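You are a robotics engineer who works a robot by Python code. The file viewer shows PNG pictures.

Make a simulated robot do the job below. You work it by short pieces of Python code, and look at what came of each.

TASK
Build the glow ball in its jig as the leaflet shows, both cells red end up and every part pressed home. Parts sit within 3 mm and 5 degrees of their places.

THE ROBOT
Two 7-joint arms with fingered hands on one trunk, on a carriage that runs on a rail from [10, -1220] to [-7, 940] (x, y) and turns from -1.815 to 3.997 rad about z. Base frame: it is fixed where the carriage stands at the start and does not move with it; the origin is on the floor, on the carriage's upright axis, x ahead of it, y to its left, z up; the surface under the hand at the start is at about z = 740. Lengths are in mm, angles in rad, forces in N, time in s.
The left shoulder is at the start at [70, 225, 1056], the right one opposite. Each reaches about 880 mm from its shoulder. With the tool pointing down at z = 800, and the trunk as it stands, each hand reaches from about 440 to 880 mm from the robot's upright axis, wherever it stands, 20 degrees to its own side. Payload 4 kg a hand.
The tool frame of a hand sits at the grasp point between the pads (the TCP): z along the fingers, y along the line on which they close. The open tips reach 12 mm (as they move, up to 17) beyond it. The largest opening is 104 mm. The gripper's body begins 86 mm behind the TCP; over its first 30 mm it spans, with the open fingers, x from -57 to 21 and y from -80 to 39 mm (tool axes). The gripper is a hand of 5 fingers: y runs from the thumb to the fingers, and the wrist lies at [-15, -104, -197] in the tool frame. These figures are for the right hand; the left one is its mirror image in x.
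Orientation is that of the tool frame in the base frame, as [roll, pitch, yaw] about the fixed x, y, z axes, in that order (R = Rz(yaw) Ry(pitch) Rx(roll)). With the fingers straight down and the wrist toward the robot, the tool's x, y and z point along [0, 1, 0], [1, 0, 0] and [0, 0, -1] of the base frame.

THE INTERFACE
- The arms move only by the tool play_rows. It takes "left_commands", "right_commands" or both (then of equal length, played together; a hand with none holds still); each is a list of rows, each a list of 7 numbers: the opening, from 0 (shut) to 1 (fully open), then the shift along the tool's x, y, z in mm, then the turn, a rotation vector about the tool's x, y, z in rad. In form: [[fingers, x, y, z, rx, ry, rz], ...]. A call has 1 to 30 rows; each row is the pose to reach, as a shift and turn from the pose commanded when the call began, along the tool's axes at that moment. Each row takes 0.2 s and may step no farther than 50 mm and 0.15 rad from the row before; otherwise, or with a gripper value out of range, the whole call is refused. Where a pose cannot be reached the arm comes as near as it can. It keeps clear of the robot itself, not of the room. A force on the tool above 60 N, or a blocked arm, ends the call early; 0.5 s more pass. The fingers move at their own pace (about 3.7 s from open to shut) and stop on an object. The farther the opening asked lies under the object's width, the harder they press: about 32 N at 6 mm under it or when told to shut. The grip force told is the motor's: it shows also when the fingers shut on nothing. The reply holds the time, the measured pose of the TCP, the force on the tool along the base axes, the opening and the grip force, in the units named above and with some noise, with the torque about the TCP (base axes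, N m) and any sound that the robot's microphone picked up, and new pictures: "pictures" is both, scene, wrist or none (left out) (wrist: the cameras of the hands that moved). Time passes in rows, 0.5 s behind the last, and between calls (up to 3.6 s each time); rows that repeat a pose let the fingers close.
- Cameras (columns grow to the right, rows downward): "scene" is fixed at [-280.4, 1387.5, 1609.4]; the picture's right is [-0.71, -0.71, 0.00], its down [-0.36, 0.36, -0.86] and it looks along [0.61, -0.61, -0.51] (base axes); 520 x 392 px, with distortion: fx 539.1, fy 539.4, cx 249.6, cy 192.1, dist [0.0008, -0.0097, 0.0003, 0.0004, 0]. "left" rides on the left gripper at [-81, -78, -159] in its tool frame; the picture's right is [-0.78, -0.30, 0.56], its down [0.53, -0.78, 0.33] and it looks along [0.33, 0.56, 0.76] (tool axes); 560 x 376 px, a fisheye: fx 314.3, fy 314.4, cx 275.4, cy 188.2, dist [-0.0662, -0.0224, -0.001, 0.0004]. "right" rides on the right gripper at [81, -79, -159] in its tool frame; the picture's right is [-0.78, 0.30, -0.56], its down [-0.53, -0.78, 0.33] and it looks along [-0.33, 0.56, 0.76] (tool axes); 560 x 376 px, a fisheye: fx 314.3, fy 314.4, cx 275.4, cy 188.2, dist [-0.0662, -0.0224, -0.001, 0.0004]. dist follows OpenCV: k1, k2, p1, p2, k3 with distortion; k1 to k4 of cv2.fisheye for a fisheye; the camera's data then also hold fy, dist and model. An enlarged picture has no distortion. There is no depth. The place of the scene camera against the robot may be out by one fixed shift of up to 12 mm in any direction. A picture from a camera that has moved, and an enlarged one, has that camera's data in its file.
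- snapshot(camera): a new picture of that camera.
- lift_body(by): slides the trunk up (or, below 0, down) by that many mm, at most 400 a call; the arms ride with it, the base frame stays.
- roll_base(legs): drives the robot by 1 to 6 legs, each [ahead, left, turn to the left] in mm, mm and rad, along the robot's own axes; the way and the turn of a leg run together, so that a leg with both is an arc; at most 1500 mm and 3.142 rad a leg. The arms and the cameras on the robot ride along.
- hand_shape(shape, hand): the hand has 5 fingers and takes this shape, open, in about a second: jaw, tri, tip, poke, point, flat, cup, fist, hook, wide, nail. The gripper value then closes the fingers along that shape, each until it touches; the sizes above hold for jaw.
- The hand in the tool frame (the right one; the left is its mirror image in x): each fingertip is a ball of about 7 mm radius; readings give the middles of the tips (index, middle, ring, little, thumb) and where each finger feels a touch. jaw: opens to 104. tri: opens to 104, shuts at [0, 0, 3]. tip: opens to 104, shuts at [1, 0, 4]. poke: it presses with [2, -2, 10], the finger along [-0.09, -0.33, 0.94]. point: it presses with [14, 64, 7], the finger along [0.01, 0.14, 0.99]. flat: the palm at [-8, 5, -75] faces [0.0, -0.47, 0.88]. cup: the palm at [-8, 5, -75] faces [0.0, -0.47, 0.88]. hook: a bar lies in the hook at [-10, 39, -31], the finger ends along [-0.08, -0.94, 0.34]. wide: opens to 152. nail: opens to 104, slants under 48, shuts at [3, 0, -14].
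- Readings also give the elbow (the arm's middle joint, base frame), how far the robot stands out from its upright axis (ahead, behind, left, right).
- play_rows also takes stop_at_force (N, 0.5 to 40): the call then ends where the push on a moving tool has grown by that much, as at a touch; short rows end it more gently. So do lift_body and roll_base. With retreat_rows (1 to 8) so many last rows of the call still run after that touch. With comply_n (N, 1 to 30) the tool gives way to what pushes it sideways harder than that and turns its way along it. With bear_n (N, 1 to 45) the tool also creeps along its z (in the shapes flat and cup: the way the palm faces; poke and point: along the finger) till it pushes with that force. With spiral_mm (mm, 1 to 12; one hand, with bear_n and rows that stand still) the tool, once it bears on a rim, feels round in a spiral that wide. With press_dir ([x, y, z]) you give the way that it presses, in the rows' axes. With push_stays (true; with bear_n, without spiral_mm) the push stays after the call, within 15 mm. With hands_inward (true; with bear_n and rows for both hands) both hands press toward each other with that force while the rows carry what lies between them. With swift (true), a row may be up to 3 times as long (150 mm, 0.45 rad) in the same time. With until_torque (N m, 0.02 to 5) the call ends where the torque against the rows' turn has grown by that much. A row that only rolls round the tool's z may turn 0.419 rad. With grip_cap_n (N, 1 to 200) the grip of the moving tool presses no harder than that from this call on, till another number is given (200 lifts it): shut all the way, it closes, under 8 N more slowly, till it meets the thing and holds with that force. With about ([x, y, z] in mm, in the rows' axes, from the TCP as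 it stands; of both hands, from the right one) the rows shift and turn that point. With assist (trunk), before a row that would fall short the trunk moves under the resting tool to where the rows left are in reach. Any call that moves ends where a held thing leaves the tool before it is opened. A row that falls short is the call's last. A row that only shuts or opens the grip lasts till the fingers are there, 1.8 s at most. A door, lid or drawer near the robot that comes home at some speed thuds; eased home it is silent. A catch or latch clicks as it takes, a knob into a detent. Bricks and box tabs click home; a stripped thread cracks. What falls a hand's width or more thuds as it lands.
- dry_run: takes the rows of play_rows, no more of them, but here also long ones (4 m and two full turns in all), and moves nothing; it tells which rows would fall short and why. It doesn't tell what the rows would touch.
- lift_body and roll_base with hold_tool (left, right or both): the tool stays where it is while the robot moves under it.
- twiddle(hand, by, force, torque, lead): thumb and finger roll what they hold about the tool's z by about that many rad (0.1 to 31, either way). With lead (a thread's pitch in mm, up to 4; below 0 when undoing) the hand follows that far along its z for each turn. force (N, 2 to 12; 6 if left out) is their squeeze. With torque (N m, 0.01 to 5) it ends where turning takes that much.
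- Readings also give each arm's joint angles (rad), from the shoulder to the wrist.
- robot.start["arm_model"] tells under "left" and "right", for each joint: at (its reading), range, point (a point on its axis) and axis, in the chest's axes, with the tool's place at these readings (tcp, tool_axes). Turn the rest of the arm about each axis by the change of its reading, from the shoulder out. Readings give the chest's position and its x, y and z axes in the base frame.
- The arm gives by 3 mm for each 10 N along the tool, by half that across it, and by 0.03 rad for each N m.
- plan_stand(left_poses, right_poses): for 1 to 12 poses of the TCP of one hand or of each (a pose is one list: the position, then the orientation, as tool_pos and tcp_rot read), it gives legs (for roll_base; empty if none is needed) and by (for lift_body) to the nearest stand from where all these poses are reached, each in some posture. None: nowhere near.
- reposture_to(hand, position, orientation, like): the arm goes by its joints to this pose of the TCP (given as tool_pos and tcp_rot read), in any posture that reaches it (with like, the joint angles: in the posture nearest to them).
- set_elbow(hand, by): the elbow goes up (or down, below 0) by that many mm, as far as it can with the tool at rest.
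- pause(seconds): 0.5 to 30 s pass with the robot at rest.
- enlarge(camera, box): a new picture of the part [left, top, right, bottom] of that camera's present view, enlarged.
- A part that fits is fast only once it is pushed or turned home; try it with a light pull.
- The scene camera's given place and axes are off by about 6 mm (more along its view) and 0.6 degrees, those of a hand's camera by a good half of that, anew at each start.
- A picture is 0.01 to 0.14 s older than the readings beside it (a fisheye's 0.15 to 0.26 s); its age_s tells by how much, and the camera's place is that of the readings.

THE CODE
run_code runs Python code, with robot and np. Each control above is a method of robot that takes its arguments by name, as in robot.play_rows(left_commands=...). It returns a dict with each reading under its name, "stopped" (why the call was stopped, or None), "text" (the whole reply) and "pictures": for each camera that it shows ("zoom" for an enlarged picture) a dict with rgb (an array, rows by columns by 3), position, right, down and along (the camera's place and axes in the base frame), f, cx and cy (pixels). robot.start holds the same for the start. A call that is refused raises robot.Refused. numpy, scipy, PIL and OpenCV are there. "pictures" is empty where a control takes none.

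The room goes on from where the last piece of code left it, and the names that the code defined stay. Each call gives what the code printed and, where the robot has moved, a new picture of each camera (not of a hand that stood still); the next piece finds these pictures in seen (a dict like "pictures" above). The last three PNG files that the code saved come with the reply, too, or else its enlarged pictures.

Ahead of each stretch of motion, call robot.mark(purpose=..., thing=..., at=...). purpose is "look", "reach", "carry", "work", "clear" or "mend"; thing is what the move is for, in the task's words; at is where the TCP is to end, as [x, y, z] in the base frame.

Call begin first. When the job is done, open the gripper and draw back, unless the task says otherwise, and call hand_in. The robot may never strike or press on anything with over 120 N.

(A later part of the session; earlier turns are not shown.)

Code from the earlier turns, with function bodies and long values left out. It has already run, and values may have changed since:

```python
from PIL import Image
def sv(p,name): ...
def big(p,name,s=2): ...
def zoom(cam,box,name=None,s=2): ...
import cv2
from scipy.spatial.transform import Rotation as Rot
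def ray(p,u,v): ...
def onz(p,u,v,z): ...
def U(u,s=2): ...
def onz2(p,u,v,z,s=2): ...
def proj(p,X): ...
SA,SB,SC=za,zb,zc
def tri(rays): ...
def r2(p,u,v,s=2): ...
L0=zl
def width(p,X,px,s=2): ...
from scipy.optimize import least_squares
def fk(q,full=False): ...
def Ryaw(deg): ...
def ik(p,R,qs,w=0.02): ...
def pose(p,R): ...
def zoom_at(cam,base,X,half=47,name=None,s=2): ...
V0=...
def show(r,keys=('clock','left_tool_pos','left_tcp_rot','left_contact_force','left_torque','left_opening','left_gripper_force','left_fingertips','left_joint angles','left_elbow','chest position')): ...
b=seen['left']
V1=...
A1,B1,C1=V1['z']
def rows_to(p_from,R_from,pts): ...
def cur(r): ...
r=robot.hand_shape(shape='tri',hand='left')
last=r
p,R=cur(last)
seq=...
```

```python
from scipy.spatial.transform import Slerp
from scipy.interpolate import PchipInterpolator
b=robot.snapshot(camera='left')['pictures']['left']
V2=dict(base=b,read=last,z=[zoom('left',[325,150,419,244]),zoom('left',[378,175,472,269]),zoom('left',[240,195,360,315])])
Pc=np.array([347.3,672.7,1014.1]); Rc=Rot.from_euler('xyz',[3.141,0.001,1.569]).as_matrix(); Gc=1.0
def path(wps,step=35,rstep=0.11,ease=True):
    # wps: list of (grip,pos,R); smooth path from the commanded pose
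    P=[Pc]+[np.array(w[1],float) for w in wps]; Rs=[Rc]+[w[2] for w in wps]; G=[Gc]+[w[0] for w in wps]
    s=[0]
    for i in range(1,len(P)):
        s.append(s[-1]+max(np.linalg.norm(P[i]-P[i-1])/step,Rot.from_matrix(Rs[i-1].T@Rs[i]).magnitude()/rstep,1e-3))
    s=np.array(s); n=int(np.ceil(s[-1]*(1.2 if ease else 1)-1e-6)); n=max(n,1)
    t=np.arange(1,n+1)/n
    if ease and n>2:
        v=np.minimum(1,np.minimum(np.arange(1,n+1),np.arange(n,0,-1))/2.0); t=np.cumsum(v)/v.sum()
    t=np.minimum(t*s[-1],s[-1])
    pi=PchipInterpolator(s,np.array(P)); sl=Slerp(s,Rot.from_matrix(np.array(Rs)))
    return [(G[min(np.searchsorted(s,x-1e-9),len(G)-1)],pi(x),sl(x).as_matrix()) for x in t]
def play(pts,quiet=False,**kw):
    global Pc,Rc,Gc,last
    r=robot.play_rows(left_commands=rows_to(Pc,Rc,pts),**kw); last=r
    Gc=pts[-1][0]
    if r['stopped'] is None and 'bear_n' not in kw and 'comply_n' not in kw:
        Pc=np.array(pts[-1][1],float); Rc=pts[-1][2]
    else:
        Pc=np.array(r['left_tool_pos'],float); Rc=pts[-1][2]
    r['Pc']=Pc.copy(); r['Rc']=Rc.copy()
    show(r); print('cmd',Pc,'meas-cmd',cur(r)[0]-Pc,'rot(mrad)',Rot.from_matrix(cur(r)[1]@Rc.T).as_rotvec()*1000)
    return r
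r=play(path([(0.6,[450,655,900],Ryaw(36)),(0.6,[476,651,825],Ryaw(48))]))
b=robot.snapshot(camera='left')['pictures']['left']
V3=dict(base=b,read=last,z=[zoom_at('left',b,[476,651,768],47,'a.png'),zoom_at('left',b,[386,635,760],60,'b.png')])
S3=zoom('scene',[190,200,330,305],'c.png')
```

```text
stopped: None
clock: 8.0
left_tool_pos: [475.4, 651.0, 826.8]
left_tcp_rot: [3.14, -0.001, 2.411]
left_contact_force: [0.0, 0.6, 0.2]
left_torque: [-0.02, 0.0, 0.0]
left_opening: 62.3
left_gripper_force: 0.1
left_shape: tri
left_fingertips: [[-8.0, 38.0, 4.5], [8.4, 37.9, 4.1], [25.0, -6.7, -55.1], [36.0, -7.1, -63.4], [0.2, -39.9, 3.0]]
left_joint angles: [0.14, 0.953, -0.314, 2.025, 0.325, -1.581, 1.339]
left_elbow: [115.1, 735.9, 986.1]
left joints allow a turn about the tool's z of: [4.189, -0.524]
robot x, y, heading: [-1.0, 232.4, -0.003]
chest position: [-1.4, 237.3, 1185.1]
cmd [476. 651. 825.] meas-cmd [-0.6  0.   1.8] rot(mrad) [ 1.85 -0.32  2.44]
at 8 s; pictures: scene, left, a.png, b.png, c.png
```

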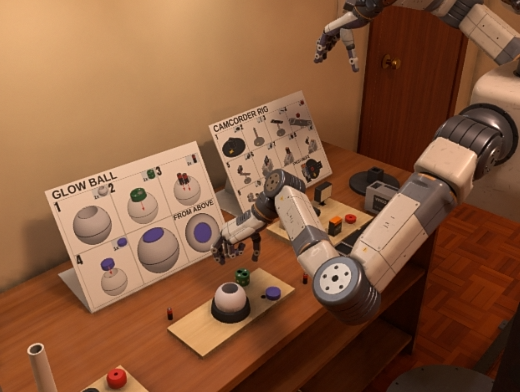

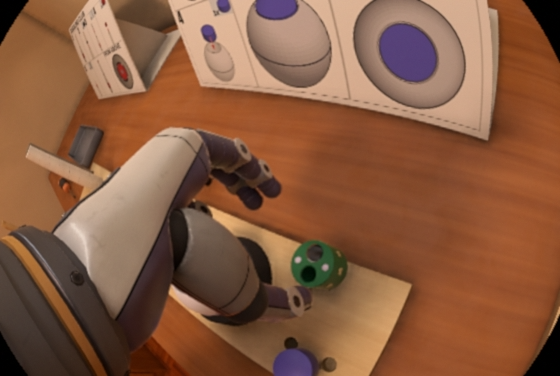

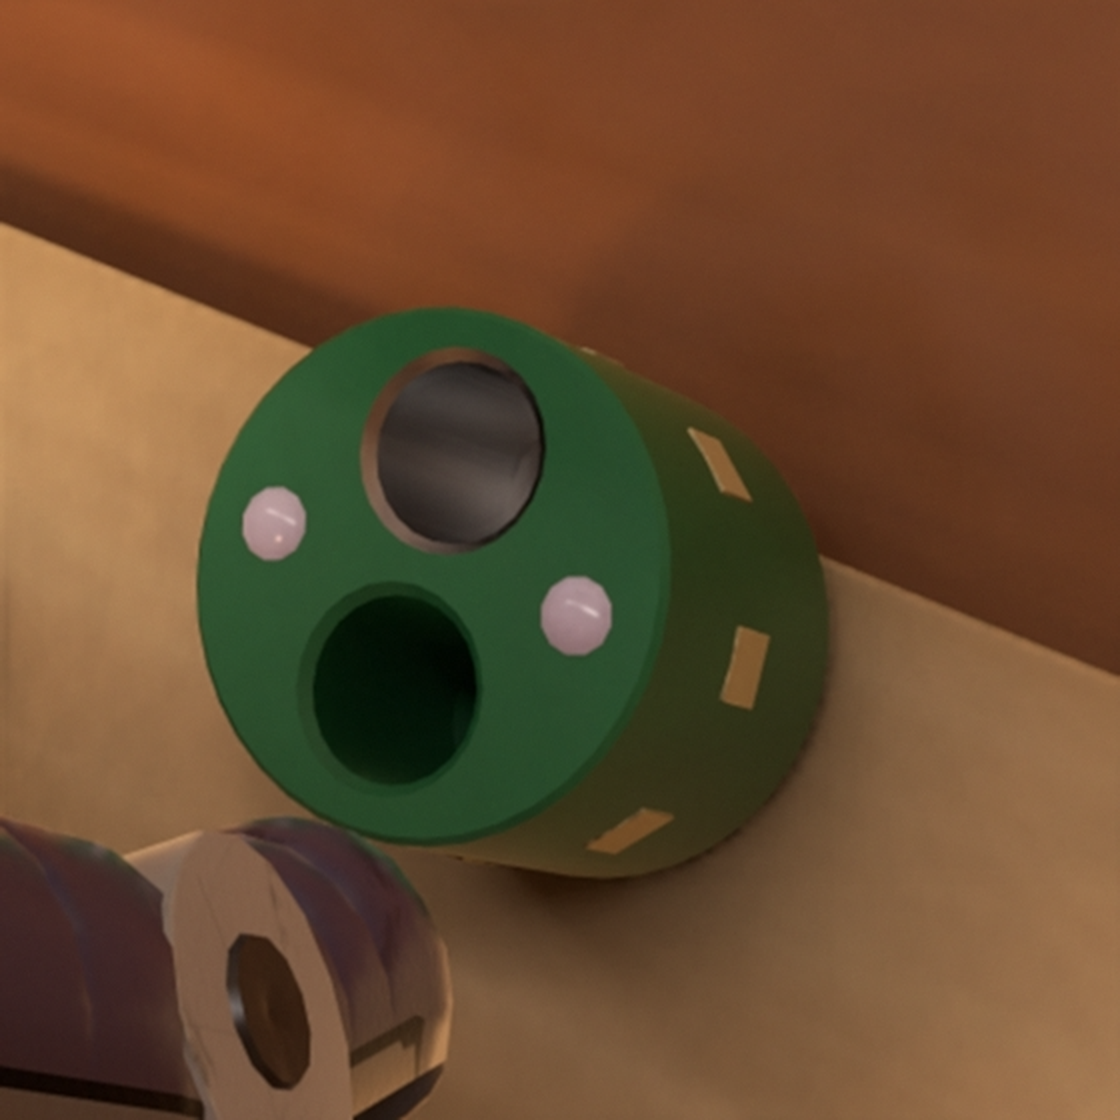

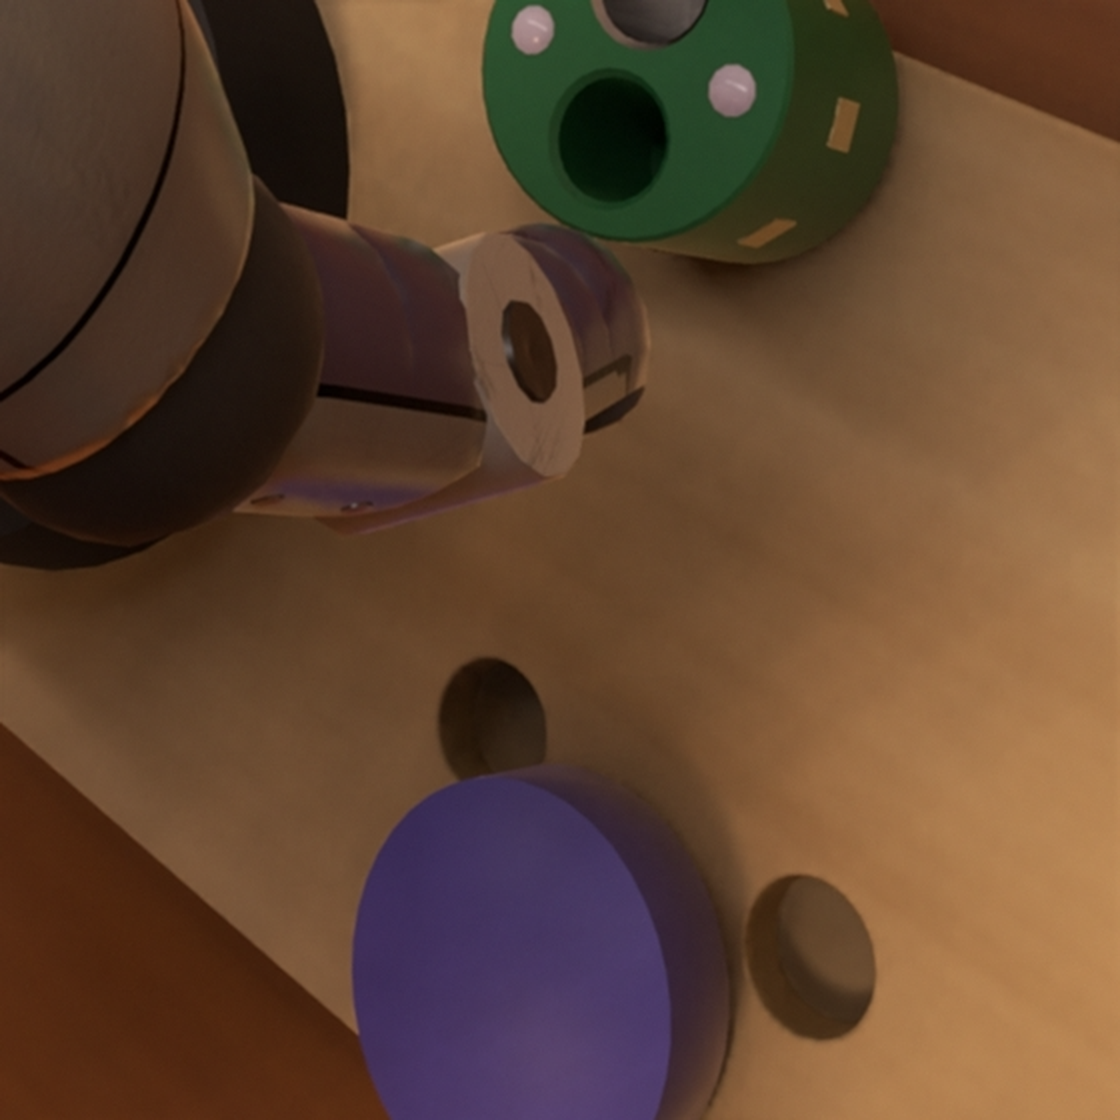

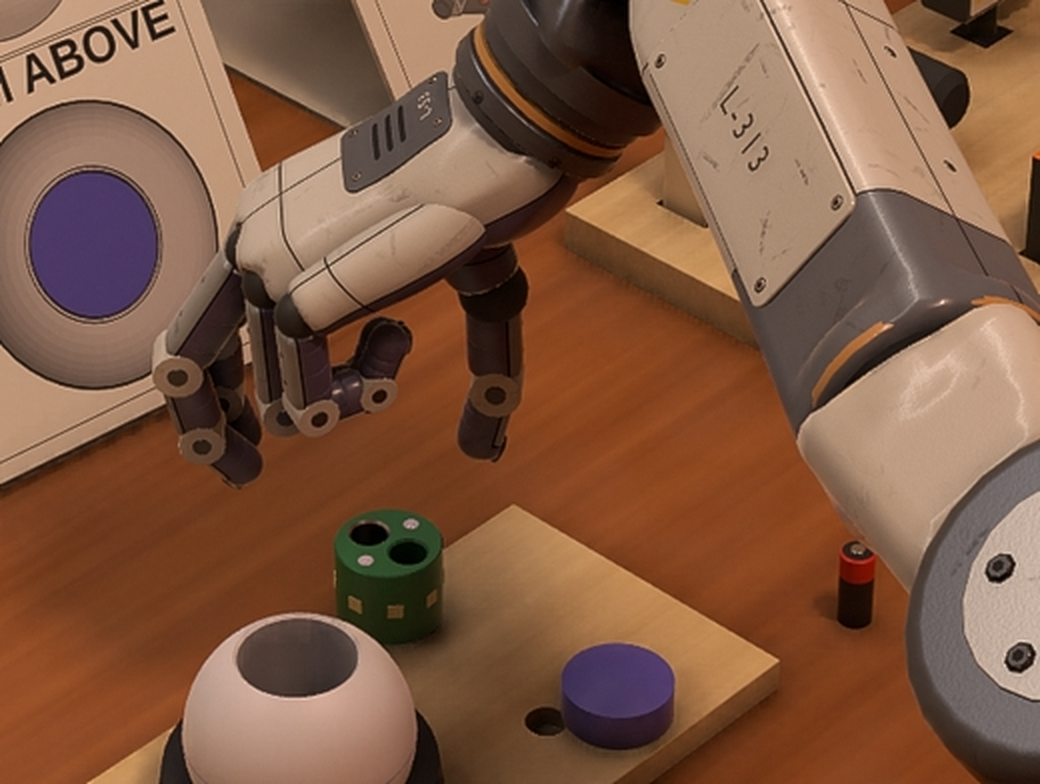

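```python
V3['z'].append(zoom('left',[363,238,457,332],'a.png'))
V3['z'].append(zoom('left',[440,90,534,184],'b.png'))
# shift between V1 and V2 pictures
for a,b_ in zip(V1['z'],V2['z']):
    ga=cv2.cvtColor(a['rgb'],cv2.COLOR_RGB2GRAY).astype(np.float32); gb=cv2.cvtColor(b_['rgb'],cv2.COLOR_RGB2GRAY).astype(np.float32)
    M=np.eye(2,3,dtype=np.float32); cc,M=cv2.findTransformECC(ga,gb,M,cv2.MOTION_AFFINE); b_['M']=M; print(cc,M@[280,280,1]-280)
for V in (V0,V1,V2,V3):
    p,R=cur(V['read']); b=V['base']
    print(R.T@(b['position']-p), (R.T@np.array([b['right'],b['down'],b['along']]).T).T.ravel().round(4).tolist())
big(V0['z'][1],'c.png')
```

```text
0.9991215909441364 [ 4.74 -4.27]
0.9990215101257777 [ 4.9  -3.41]
0.9935484995871676 [ 1.67 -1.7 ]
[ -82.58  -78.67 -160.26] [-0.7758, -0.2938, 0.5584, 0.5333, -0.7783, 0.3315, 0.3372, 0.555, 0.7605]
[ -81.12  -78.14 -160.97] [-0.7751, -0.2965, 0.558, 0.5355, -0.777, 0.3308, 0.3355, 0.5553, 0.761]
[ -82.02  -78.04 -159.06] [-0.7748, -0.2962, 0.5586, 0.5356, -0.7768, 0.331, 0.3359, 0.5557, 0.7606]
[ -81.15  -78.21 -158.91] [-0.7758, -0.2964, 0.5571, 0.5359, -0.7757, 0.3335, 0.3332, 0.5572, 0.7606]
at 8 s; pictures: a.png, b.png, c.png
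```

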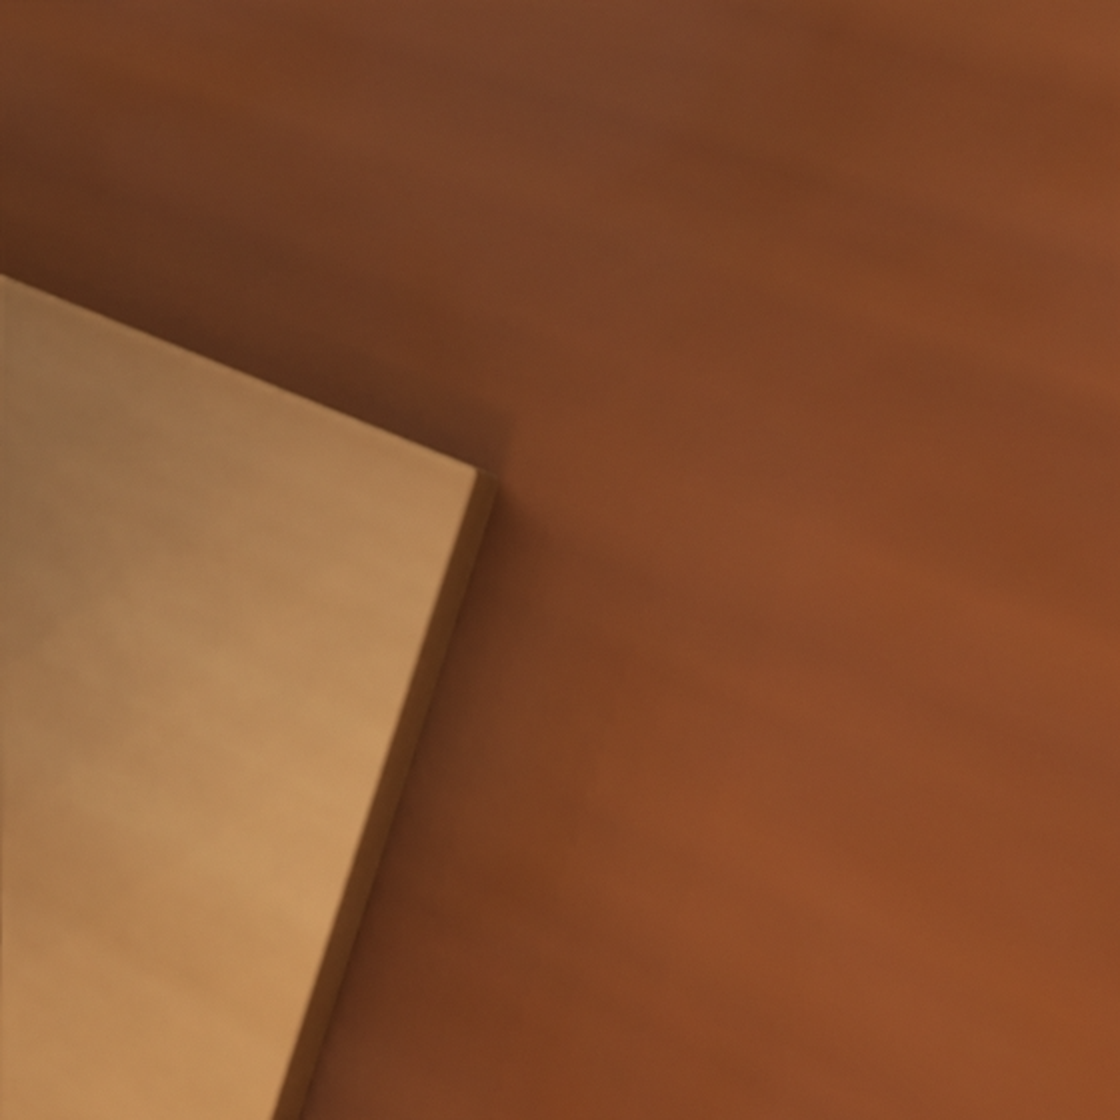

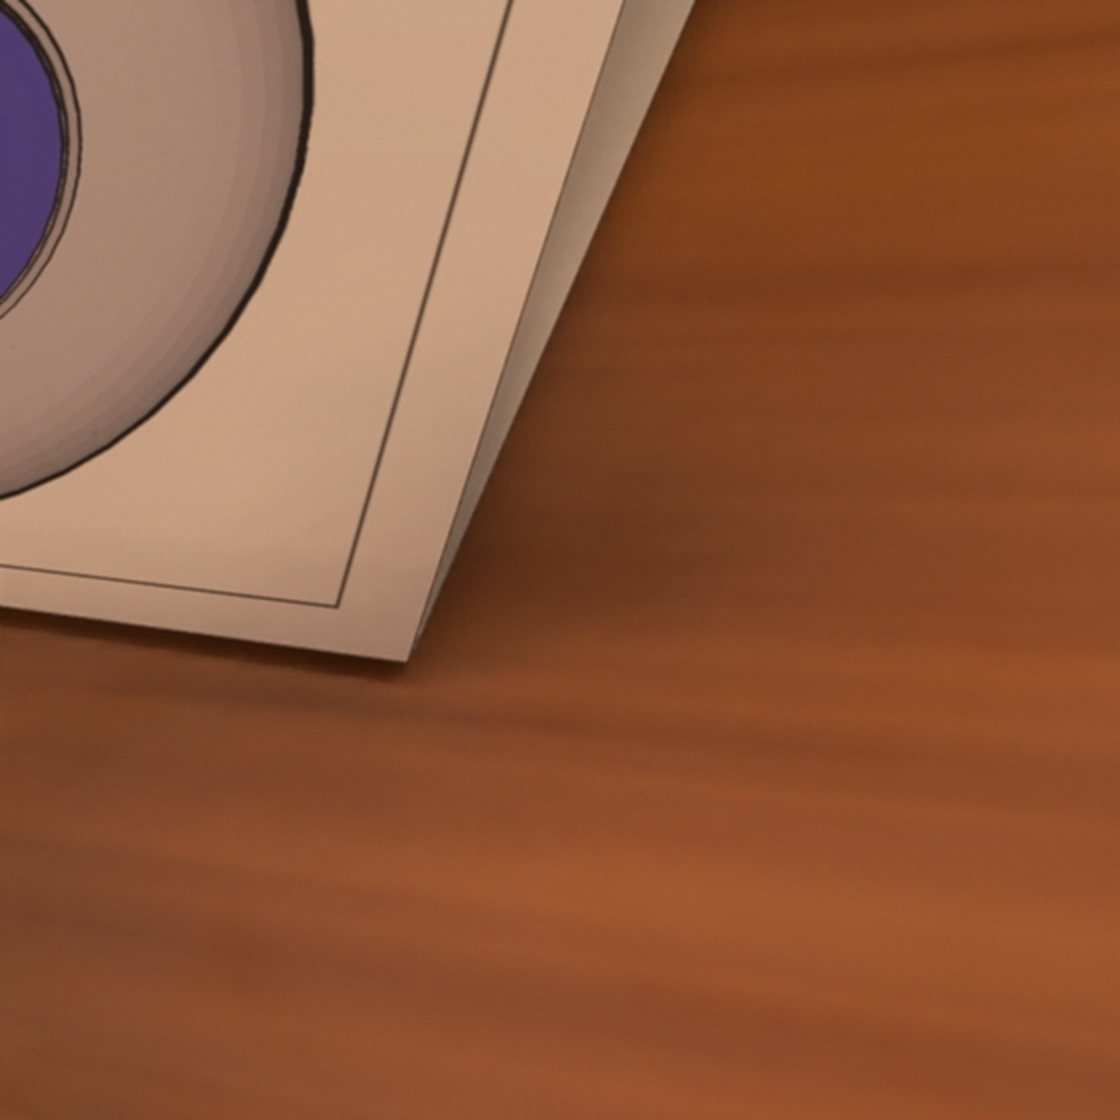

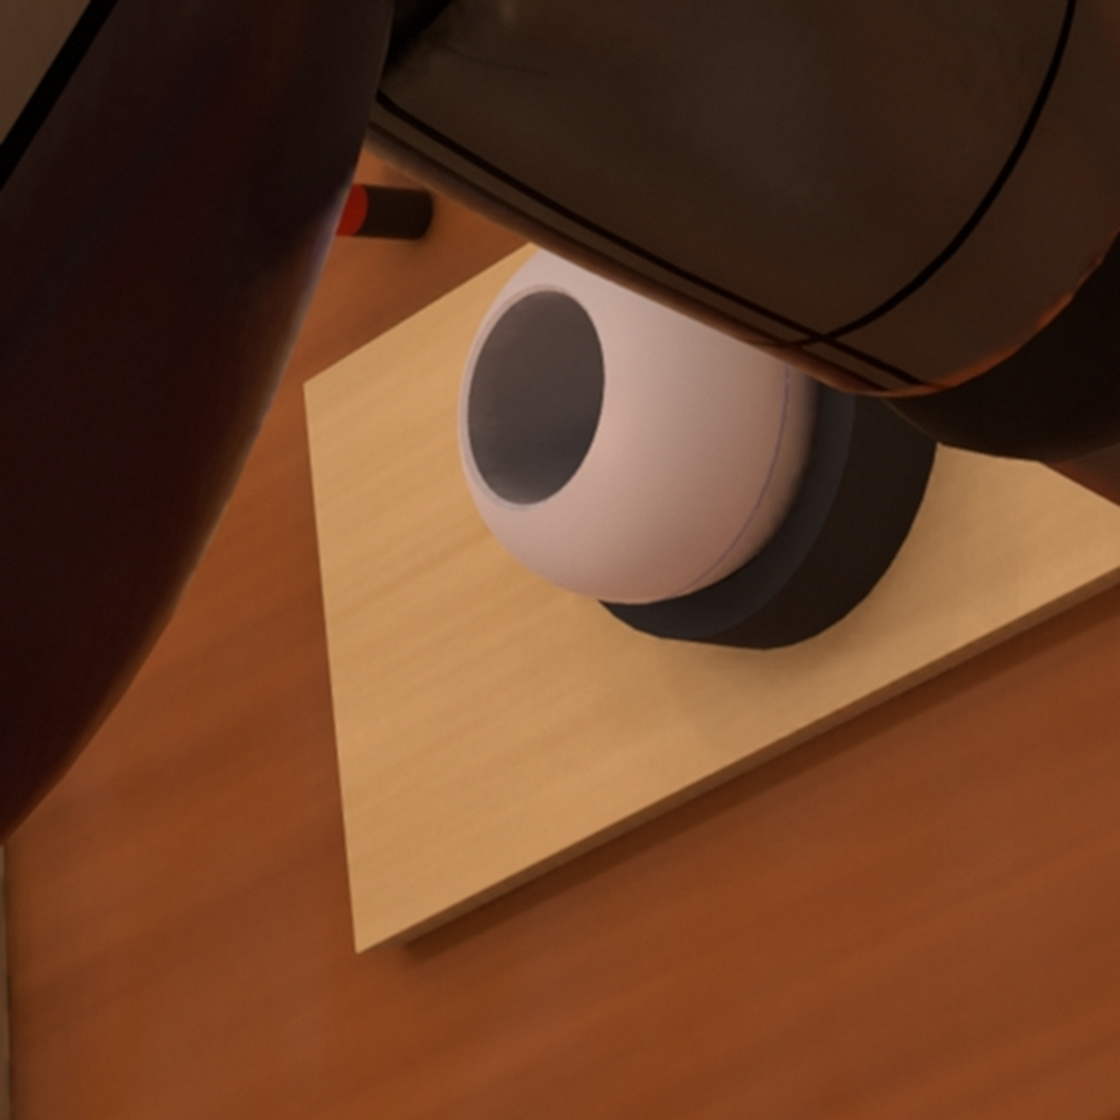

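```python
OBS=[]  # (view name, point name, normalized x,y, sigma)
CAMS={}
def ob(vn,z,pn,u,v,sig=1.5,s=2):
    CAMS[vn]=z
    OBS[:]=[o for o in OBS if not(o[0]==vn and o[1]==pn)]
    OBS.append((vn,pn,(U(u,s)-z['cx'])/z['f'],(U(v,s)-z['cy'])/z['f'],sig/s/z['f']))
ob('V0',L0,'c1',823,438); ob('V0',L0,'kFR',648,215); z=V0['z'][1]
ob('V0',z,'kFL',303,384); ob('V0',z,'kNL',357,953); ob('V0',z,'rim',532,397,2)
v1=[(0,'kFR',820,207),(0,'ledR',397.5,421.5),(0,'ledL',254,532.5),(0,'hS',293,434),(0,'hG',359,522),(0,'bh1',931,857),(1,'c1',903,394),(1,'kNR',622,609),(1,'cap',177,658),(2,'rim',591,440),(2,'c2',102,357)]
for i,n,u,v in v1:
    ob('V1',V1['z'][i],n,u,v); uv=V2['z'][i]['M']@[U(u),U(v),1]; ob('V2',V2['z'][i],n,uv[0],uv[1],0.75,1)
z=V3['z']
ob('V3',z[0],'ledL',274,523,2);ob('V3',z[0],'ledR',576,615.5,2);ob('V3',z[0],'hS',453,451,2);ob('V3',z[0],'hG',390,688,2);ob('V3',z[1],'bh1',811,956,2);ob('V3',z[2],'kFR',477,469,2)
ob('V3',z[3],'lfR',338,607,2)
for z,n,u,v in [(SB,'c1',782,280),(SB,'kFR',230,210),(SB,'kNR',655,459),(SC,'kFL',204,453),(SC,'c2',232,223),(SA,'rim',359.5,332),(SA,'ledR',541,121.5),(SA,'ledL',469,180),(SA,'hS',474,136),(SA,'hG',537,167),(SA,'cap',871.5,372)]:
    ob('S',z,n,u,v)
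def camR(z):
    M=np.array([z['right'],z['down'],z['along']]).T; u,_,vt=np.linalg.svd(M); return u@vt
def BA(verbose=True,sp=0.5,sr=0.0012):
    global PTS,MOUNT,VC
    vs=sorted(CAMS); ps=sorted({o[1] for o in OBS if sum(1 for q in OBS if q[1]==o[1])>1})
    X0=[]
    for n in ps:
        rs=[]
        for o in OBS:
            if o[1]==n:
                d=camR(CAMS[o[0]])@[o[2],o[3],1]; rs.append((CAMS[o[0]]['position'],d/np.linalg.norm(d)))
        X0.append(tri(rs)[0] if max(np.linalg.norm(a[0]-rs[0][0]) for a in rs)>20 else rs[0][0]+rs[0][1]*450)
    CR={v:camR(CAMS[v]) for v in vs}
    def unpack(x):
        m=x[:6]; C={}
        for i,v in enumerate(vs):
            d=x[6+6*i:12+6*i]; R=CR[v]; p=CAMS[v]['position']
            if v!='S': p=p+R@m[:3]; R=R@Rot.from_rotvec(m[3:]/1000).as_matrix()
            C[v]=(p+d[:3],Rot.from_rotvec(d[3:]/1000).as_matrix()@R)
        return m,C,dict(zip(ps,x[6+6*len(vs):].reshape(-1,3)))
    oo=[o for o in OBS if o[1] in ps]
    def f(x):
        m,C,P=unpack(x); res=[]
        for v,n,a,b,s in oo:
            c=C[v][1].T@(P[n]-C[v][0]); res+= [(c[0]/c[2]-a)/s,(c[1]/c[2]-b)/s]
        res+=list(m[:3]/3)+list(m[3:]/5)
        for i,v in enumerate(vs):
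            d=x[6+6*i:12+6*i]
            k=3 if v in('V0','V1') else 1
            res+=list(d[:3]/(12 if v=='S' else sp*k))+list(d[3:]/(10 if v=='S' else sr*1000*k))
        ks=[n for n in ps if n[0]=='k' or n.startswith('bh')]
        res+=[(P[n][2]-P[ks[0]][2])/0.1 for n in ks[1:]]
        return np.array(res)
    s=least_squares(f,np.r_[np.zeros(6+6*len(vs)),np.ravel(X0)],loss='soft_l1',f_scale=2)
    MOUNT,VC,PTS=unpack(s.x); cov=np.linalg.inv(s.jac.T@s.jac); sd=np.sqrt(np.diag(cov))
    if verbose:
        print('mount',MOUNT,'sd',sd[:6])
        for i,v in enumerate(vs): print(v,s.x[6+6*i:12+6*i])
        for i,n in enumerate(ps): print(n,PTS[n],sd[6+6*len(vs)+3*i:][:3])
        rr=s.fun[:2*len(oo)].reshape(-1,2); print('rms',np.sqrt((rr**2).mean()),[(o[0],o[1],e.round(1)) for o,e in zip(oo,rr) if np.abs(e).max()>2])
BA()
for V in (V1,V2): print(V['base']['position'],V['base']['along'].tolist())
```

```text
mount [ 0.81  3.21 -2.01 -1.33  8.82 -1.7 ] sd [2.37 1.92 2.7  3.31 3.22 3.56]
S [ -4.01 -14.5   -0.99  -3.47 -12.12  -5.23]
V0 [ 0.66  0.69 -0.29 -2.3  -0.09  0.25]
V1 [ 0.04 -2.1  -0.13 -0.95 -0.27  0.4 ]
V2 [-0.14  0.26  0.1   0.16  0.19  0.38]
V3 [ 0.07 -0.11 -0.06 -0.16 -0.05 -0.47]
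bh1 [394.57 608.1  749.28] [1.37 1.47 3.46]
c1 [364.92 528.4  767.85] [1.55 1.67 3.44]
c2 [505.19 843.08 767.83] [1.42 1.28 3.47]
cap [379.82 629.74 763.71] [1.35 1.42 3.45]
hG [460.22 644.78 779.7 ] [1.33 1.38 3.4 ]
hS [476.5  646.64 779.94] [1.35 1.38 3.41]
kFL [476.38 874.07 749.29] [1.5  1.32 3.47]
kFR [479.84 574.13 749.26] [1.5  1.58 3.47]
kNR [360.32 572.86 749.28] [1.43 1.57 3.46]
ledL [466.93 657.66 779.96] [1.32 1.35 3.4 ]
ledR [469.8  633.82 780.03] [1.36 1.41 3.41]
rim [418.13 733.57 813.94] [1.25 1.24 3.36]
rms 0.3339788299806316 []
[ 268.8  592.3 1174.9] [0.556, 0.3343, -0.761]
[ 269.1  590.9 1173.4] [0.5564, 0.3347, -0.7606]
at 8 s; pictures: none, as the robot has not moved
```

```python
def cal(z,vn=None):
    z=dict(z)
    if vn is None and np.allclose(z['position'],SA['position']): vn='S'
    if vn is not None: p,R=VC[vn]
    else:
        R=camR(z); p=z['position']+R@MOUNT[:3]; R=R@Rot.from_rotvec(MOUNT[3:]/1000).as_matrix()
    z['position']=p; z['right'],z['down'],z['along']=R.T
    return z
def circ(c,r,n=(0,0,1),N=72):
    n=np.array(n,float); n/=np.linalg.norm(n); a=np.cross(n,[0,1,0.01]); a/=np.linalg.norm(a); b=np.cross(n,a)
    t=np.linspace(0,2*np.pi,N,endpoint=False); return np.array(c)+r*(np.outer(np.cos(t),a)+np.outer(np.sin(t),b))
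def overlay(z,sets,name,s=2,gain=1.0):
    im=cv2.resize(z['rgb'],None,fx=s,fy=s,interpolation=cv2.INTER_CUBIC)
    im=(255*(im/255.)**(1/gain)).astype(np.uint8)
    cols=[(0,255,255),(255,255,0),(0,255,0),(255,0,255),(255,255,255)]
    for i,X in enumerate(sets):
        for u,v in proj(z,X):
            if abs(u)<5000 and abs(v)<5000: cv2.circle(im,(int(round(((u+.5)*s-.5)*16)),int(round(((v+.5)*s-.5)*16))),20,cols[i%5],-1,cv2.LINE_AA,4)
    Image.fromarray(im).save(name)
def tips(r):
    p,R=cur(r); return p+np.array(r['left_fingertips'])@R.T
def balls(z,T,r=7): return [circ(t,r,t-z['position'],36) for t in T]
T=tips(last)
zf=zoom('left',[215,140,309,234]); V3['z'].append(zf)
z=cal(zf,'V3'); overlay(z,balls(z,T),'a.png',gain=1.4)
z=cal(V3['z'][1],'V3'); overlay(z,balls(z,T),'b.png',gain=1.4)
S3b=zoom('scene',[200,215,287,281]); z=cal(S3b); overlay(z,balls(z,T),'c.png',gain=1.4)
```

```text
at 8 s; pictures: a.png, b.png, c.png
```

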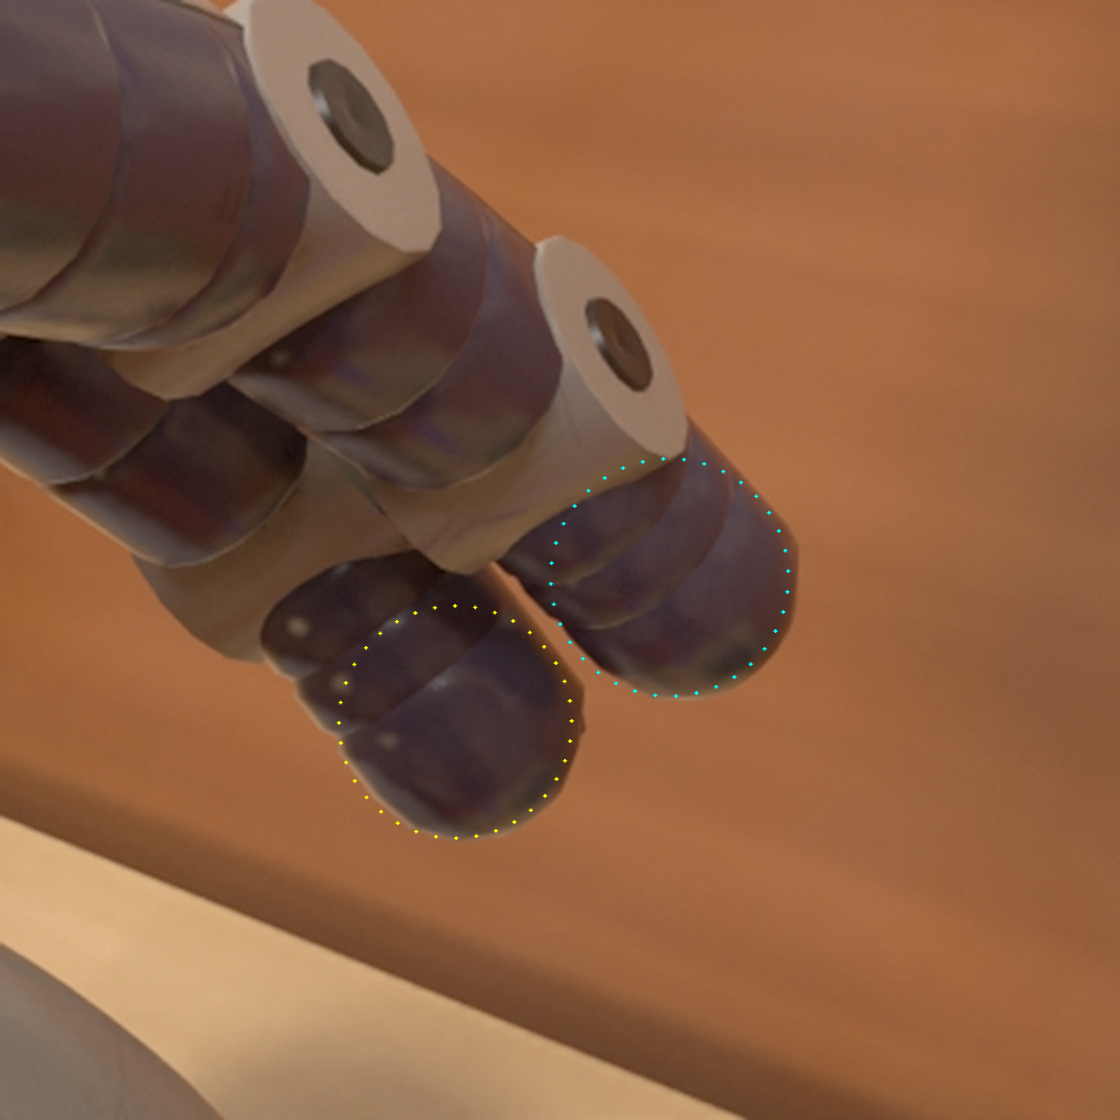

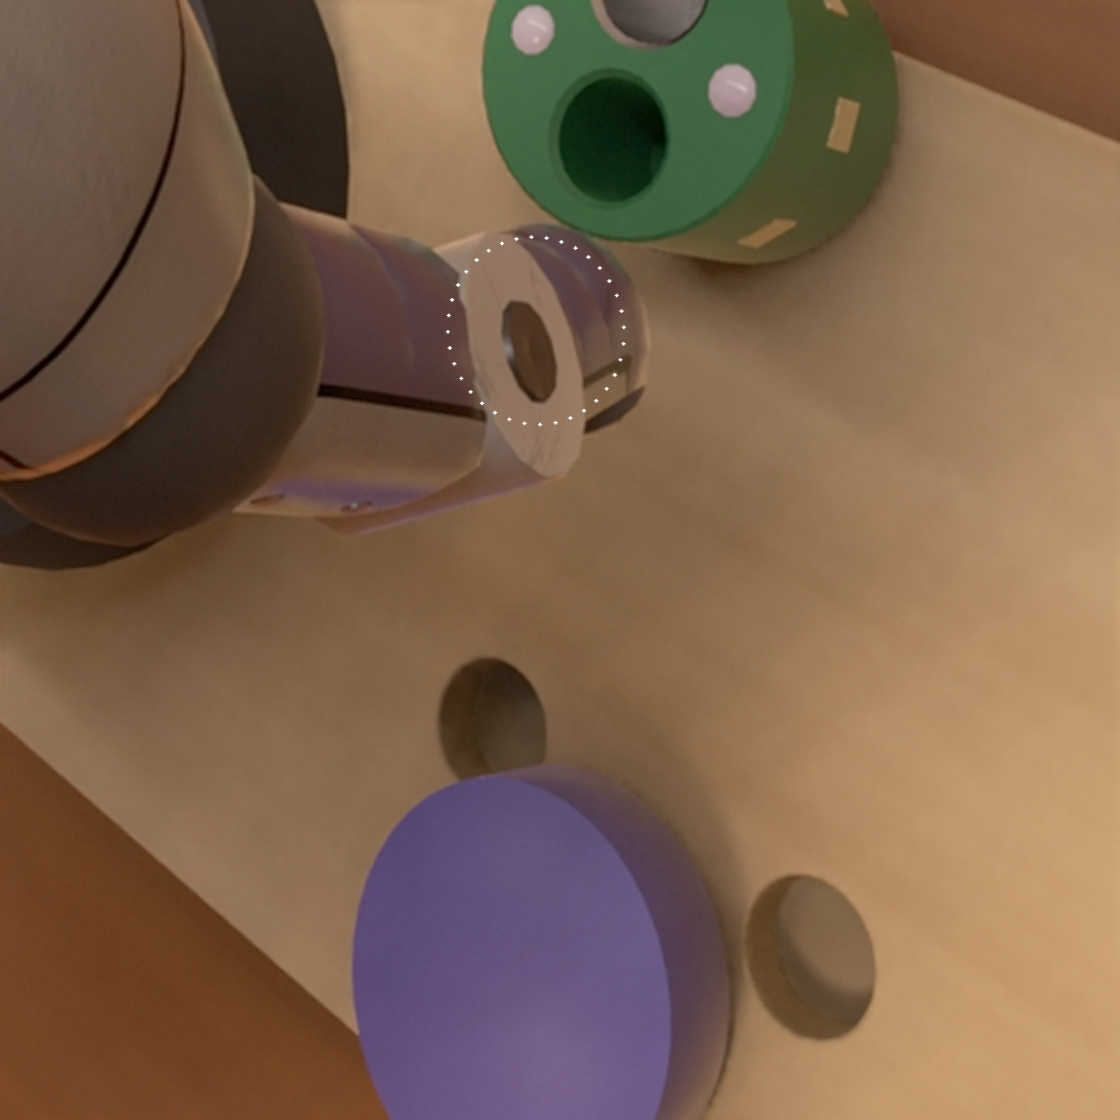

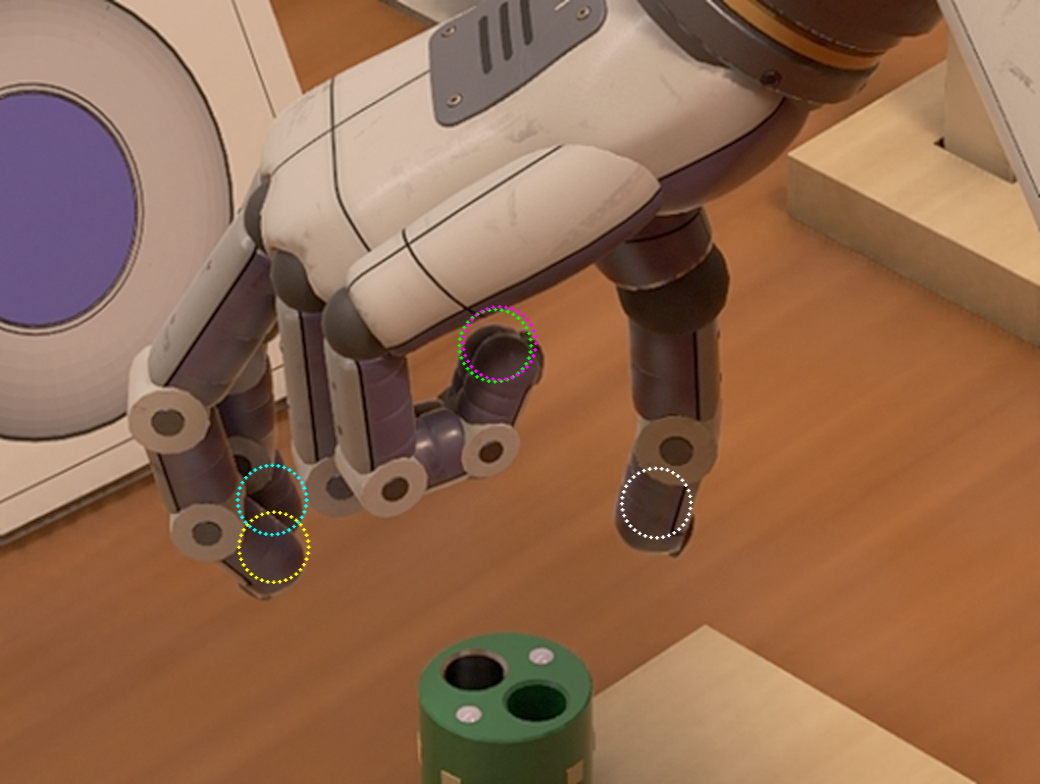

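```python
VIEWS={'V0':V0,'V1':V1,'V2':V2,'V3':V3}
def nominal():
    ts=[];Rs=[]
    for V in VIEWS.values():
        p,R=cur(V['read']); b=V['base']; ts.append(R.T@(b['position']-p)); Rs.append(R.T@camR(b))
    t=np.clip(np.mean(ts,0),[-81.5,-78.5,-159.5],[-80.5,-78.0,-158.5])
    return t,Rot.from_matrix(np.array(Rs)).mean().as_matrix()
TOBS=[]
def tob(vn,z,tv,k,u,v,smm=0.4,s=2):
    X=np.array(VIEWS[tv]['read']['left_fingertips'][k]); dist=1250 if vn=='S' else 200
    TOBS.append((vn,tv,X,(U(u,s)-z['cx'])/z['f'],(U(v,s)-z['cy'])/z['f'],smm/dist))
tob('S',S3b,'V3',1,269,560);tob('S',S3b,'V3',3,504,362,.6);tob('S',S3b,'V3',2,494,358,.6);tob('S',S3b,'V3',4,653,516)
tob('V3',zf,'V3',0,675,577);tob('V3',zf,'V3',1,460,720);tob('V3',V3['z'][1],'V3',4,549,330)
FLAT=[]
def BA(verbose=True,sp=0.4,sr=0.001):
    global PTS,MOUNT,VC,NT,NR
    NT,NR=nominal()
    vs=sorted(CAMS); ps=sorted({o[1] for o in OBS if sum(1 for q in OBS if q[1]==o[1])>1})
    X0=[]
    for n in ps:
        if n in PTS: X0.append(PTS[n]); continue
        rs=[]
        for o in OBS:
            if o[1]==n:
                d=camR(CAMS[o[0]])@[o[2],o[3],1]; rs.append((CAMS[o[0]]['position'],d/np.linalg.norm(d)))
        X0.append(rs[0][0]+rs[0][1]*(770-rs[0][0][2])/rs[0][1][2])
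    CR={v:camR(CAMS[v]) for v in vs}
    def unpack(x):
        m=x[:6]; C={}; Rm=Rot.from_rotvec(m[3:]/1000).as_matrix()
        D=x[6:6+6*len(vs)].reshape(-1,6); RR=Rot.from_rotvec(D[:,3:]/1000).as_matrix()
        for i,v in enumerate(vs):
            R=CR[v]; p=CAMS[v]['position']
            if v!='S': p=p+R@m[:3]; R=R@Rm
            C[v]=(p+D[i,:3],RR[i]@R)
        return m,C,dict(zip(ps,x[6+6*len(vs):].reshape(-1,3)))
    oo=[o for o in OBS if o[1] in ps]
    def f(x):
        m,C,P=unpack(x); res=[]
        for v,n,a,b,s in oo:
            c=C[v][1].T@(P[n]-C[v][0]); res+= [(c[0]/c[2]-a)/s,(c[1]/c[2]-b)/s]
        tm=NT+NR@m[:3]; Rm=NR@Rot.from_rotvec(m[3:]/1000).as_matrix()
        for v,tv,X,a,b,s in TOBS:
            W=C[tv][0]+C[tv][1]@(Rm.T@(X-tm)); c=C[v][1].T@(W-C[v][0]); res+= [(c[0]/c[2]-a)/s,(c[1]/c[2]-b)/s]
        res+=list(m[:3]/3)+list(m[3:]/6)
        for i,v in enumerate(vs):
            d=x[6+6*i:12+6*i]
            k=3 if v in('V0','V1') else 1
            res+=list(d[:3]/(12 if v=='S' else sp*k))+list(d[3:]/(10 if v=='S' else sr*1000*k))
        ks=[n for n in ps if n[0]=='k' or n.startswith('bh')]
        for grp in [ks]+FLAT: res+=[(P[n][2]-P[grp[0]][2])/0.1 for n in grp[1:]]
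        return np.array(res)
    s=least_squares(f,np.r_[np.zeros(6+6*len(vs)),np.ravel(X0)])
    s=least_squares(f,s.x,loss='soft_l1',f_scale=2)
    MOUNT,VC,PTS=unpack(s.x); cov=np.linalg.inv(s.jac.T@s.jac); sd=np.sqrt(np.diag(cov))
    if verbose:
        print('mount',MOUNT,'sd',sd[:6])
        for i,v in enumerate(vs): print(v,s.x[6+6*i:12+6*i])
        for i,n in enumerate(ps): print(n,PTS[n],sd[6+6*len(vs)+3*i:][:3])
        rr=s.fun[:2*len(oo+TOBS)].reshape(-1,2); print('rms',np.sqrt((rr**2).mean()),[(o[0],o[1],e.round(1)) for o,e in zip(oo+TOBS,rr) if np.abs(e).max()>2])
def toolpose(zc):
    tm=NT+NR@MOUNT[:3]; Rm=NR@Rot.from_rotvec(MOUNT[3:]/1000).as_matrix()
    R=camR(zc)@Rm.T; return zc['position']-R@tm,R
BA()
print(toolpose(cal(zf,'V3'))[0],toolpose(cal(V2['base'],'V2'))[0])
core=(PTS['hG']+PTS['hS'])/2; zb_=PTS['kFR'][2]
sets=[circ(core,17.0),circ([*core[:2],zb_],17.75),circ(PTS['hS'],7.2),circ(PTS['hG']-[0,0,1],6.3),circ(PTS['rim'],19.8),circ(PTS['rim']-[0,0,1.3],18.4),circ(PTS['cap'],18.2),circ([*PTS['cap'][:2],zb_],18.2)]
overlay(cal(V3['z'][0],'V3'),sets,'a.png'); overlay(cal(SA),sets,'b.png')
```

```text
mount [ 0.28  2.72 -2.78 -0.92 10.33  0.92] sd [0.57 0.58 0.79 2.49 2.36 3.16]
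S [  1.9  -14.82   1.59  -3.2   -9.33  -8.19]
V0 [ 0.59  0.94 -0.28 -1.52 -0.14  0.26]
V1 [ 0.42 -2.   -0.07 -1.1  -0.95  0.17]
V2 [ 0.19  0.22  0.13  0.3  -0.61  0.24]
V3 [-0.32 -0.13 -0.1  -0.3   0.26 -0.07]
bh1 [394.51 607.68 751.45] [0.55 0.58 0.65]
c1 [364.63 528.27 770.16] [0.68 0.69 0.79]
c2 [505.57 841.77 769.78] [0.88 0.75 0.77]
cap [379.79 629.26 766.  ] [0.54 0.56 0.75]
hG [460.08 644.04 781.72] [0.51 0.49 0.6 ]
hS [476.3  645.83 781.97] [0.53 0.49 0.61]
kFL [476.8  872.85 751.46] [0.98 0.83 0.65]
kFR [479.37 573.59 751.44] [0.66 0.58 0.65]
kNR [360.21 572.59 751.46] [0.59 0.66 0.65]
ledL [466.79 656.85 781.96] [0.51 0.49 0.6 ]
ledR [469.58 633.08 782.07] [0.53 0.49 0.6 ]
rim [418.37 732.7  816.  ] [0.55 0.52 0.62]
rms 0.5154730452693183 [('S', 'V3', array([-2.2, -1.5]))]
[475.34 651.07 826.03] [ 347.78  672.57 1014.12]
at 8 s; pictures: a.png, b.png
```

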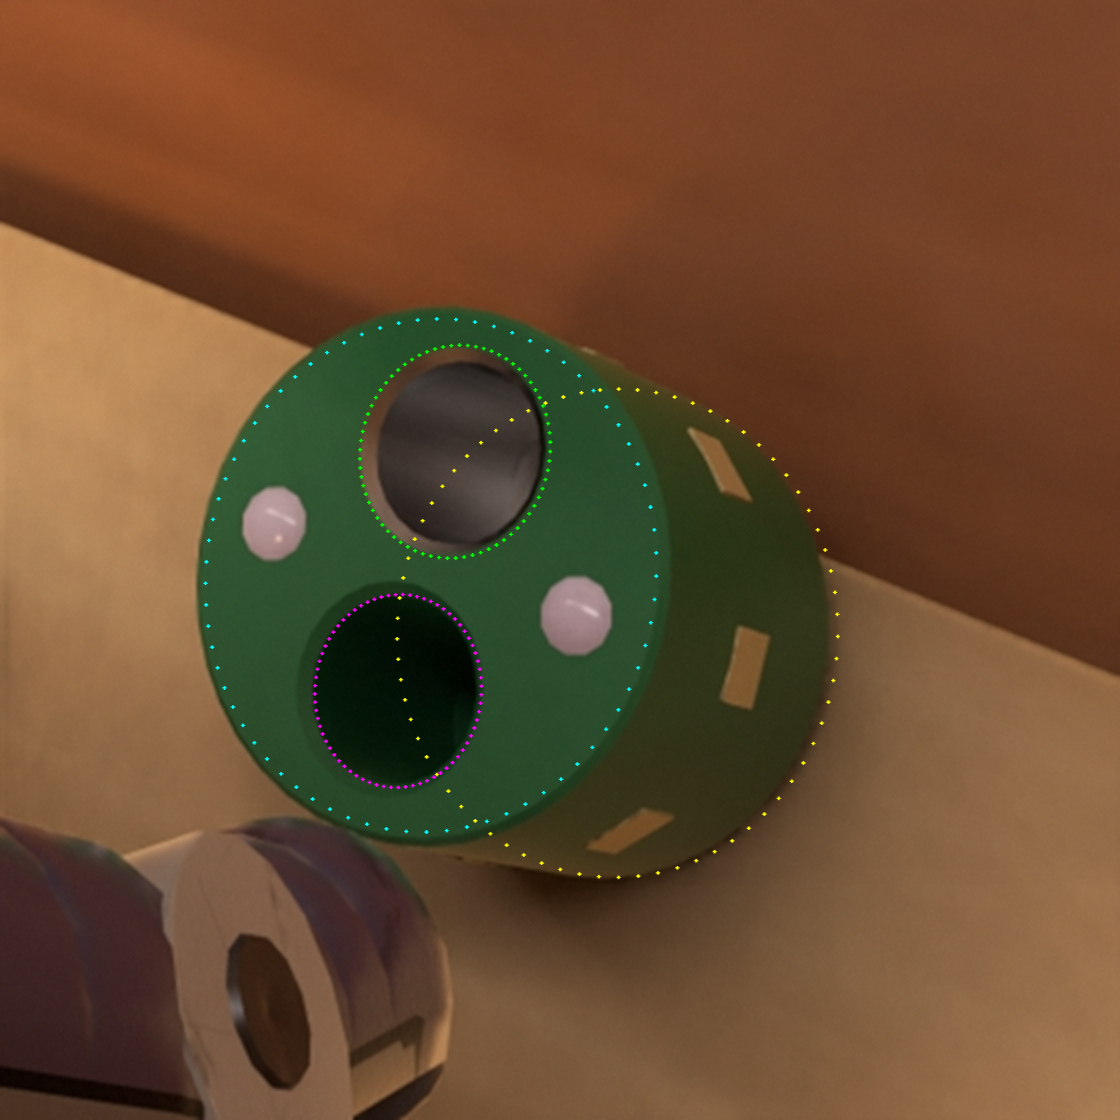

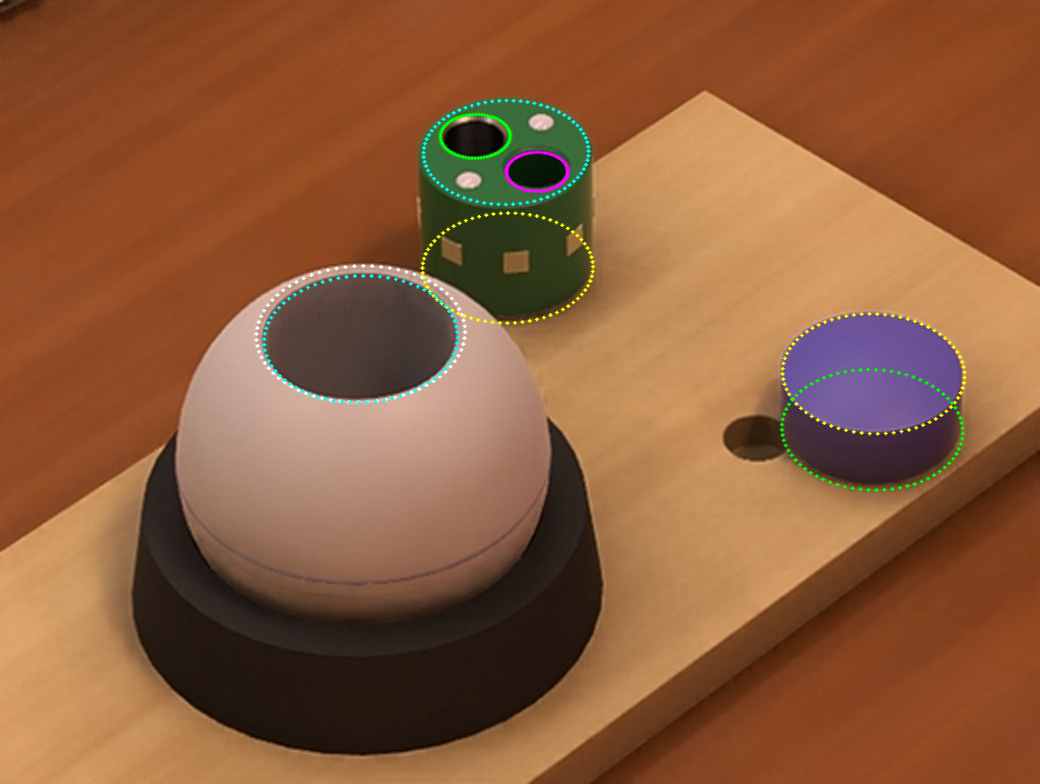

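```python
robot.mark(purpose='reach',thing='green core of the glow ball',at=[468.2,644.9,778])
pg=[468.7,644.9,777.2]
pts=path([(0.52,[469.5,645.5,800],Ryaw(48)),(0.52,pg,Ryaw(48))],step=14)+[(0.0,pg,Ryaw(48))]
r=play(pts,grip_cap_n=12)
b=robot.snapshot(camera='left')['pictures']['left']
V4=dict(base=b,read=last,z=[zoom_at('left',b,[468,645,772],60,'a.png')]); VIEWS['V4']=V4
S4=zoom('scene',[200,245,287,311])
z=cal(V4['z'][0]); print(toolpose(z)[0]); overlay(z,sets,'a.png'); overlay(cal(S4),sets,'b.png')
```

```text
stopped: None
clock: 11.1
left_tool_pos: [467.4, 645.2, 778.1]
left_tcp_rot: [3.139, -0.003, 2.409]
left_contact_force: [1.2, 0.3, 0.4]
left_torque: [0.0, 0.0, 0.01]
left_opening: 29.6
left_gripper_force: 12.2
left_shape: tri
left_fingertips: [[-8.6, 21.2, 3.7], [9.0, 20.8, 3.2], [24.7, -7.6, -61.3], [36.5, -8.5, -65.4], [-0.2, -22.5, 3.3]]
left_touch: [[-4.3, 17.6, 4.5], [7.6, 15.9, 3.2], -, -, [-1.3, -17.4, 3.3]]
left_joint angles: [0.073, 0.906, -0.356, 1.97, 0.23, -1.489, 1.377]
left_elbow: [103.0, 726.8, 974.2]
left joints allow a turn about the tool's z of: [4.189, -0.698]
robot x, y, heading: [-1.0, 232.4, -0.003]
chest position: [-1.3, 237.3, 1185.0]
cmd [468.7 644.9 777.2] meas-cmd [-1.3  0.3  0.9] rot(mrad) [3.93 0.5  0.44]
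[467.43 644.21 778.09]
at 11 s; pictures: scene, left, a.png, b.png
```

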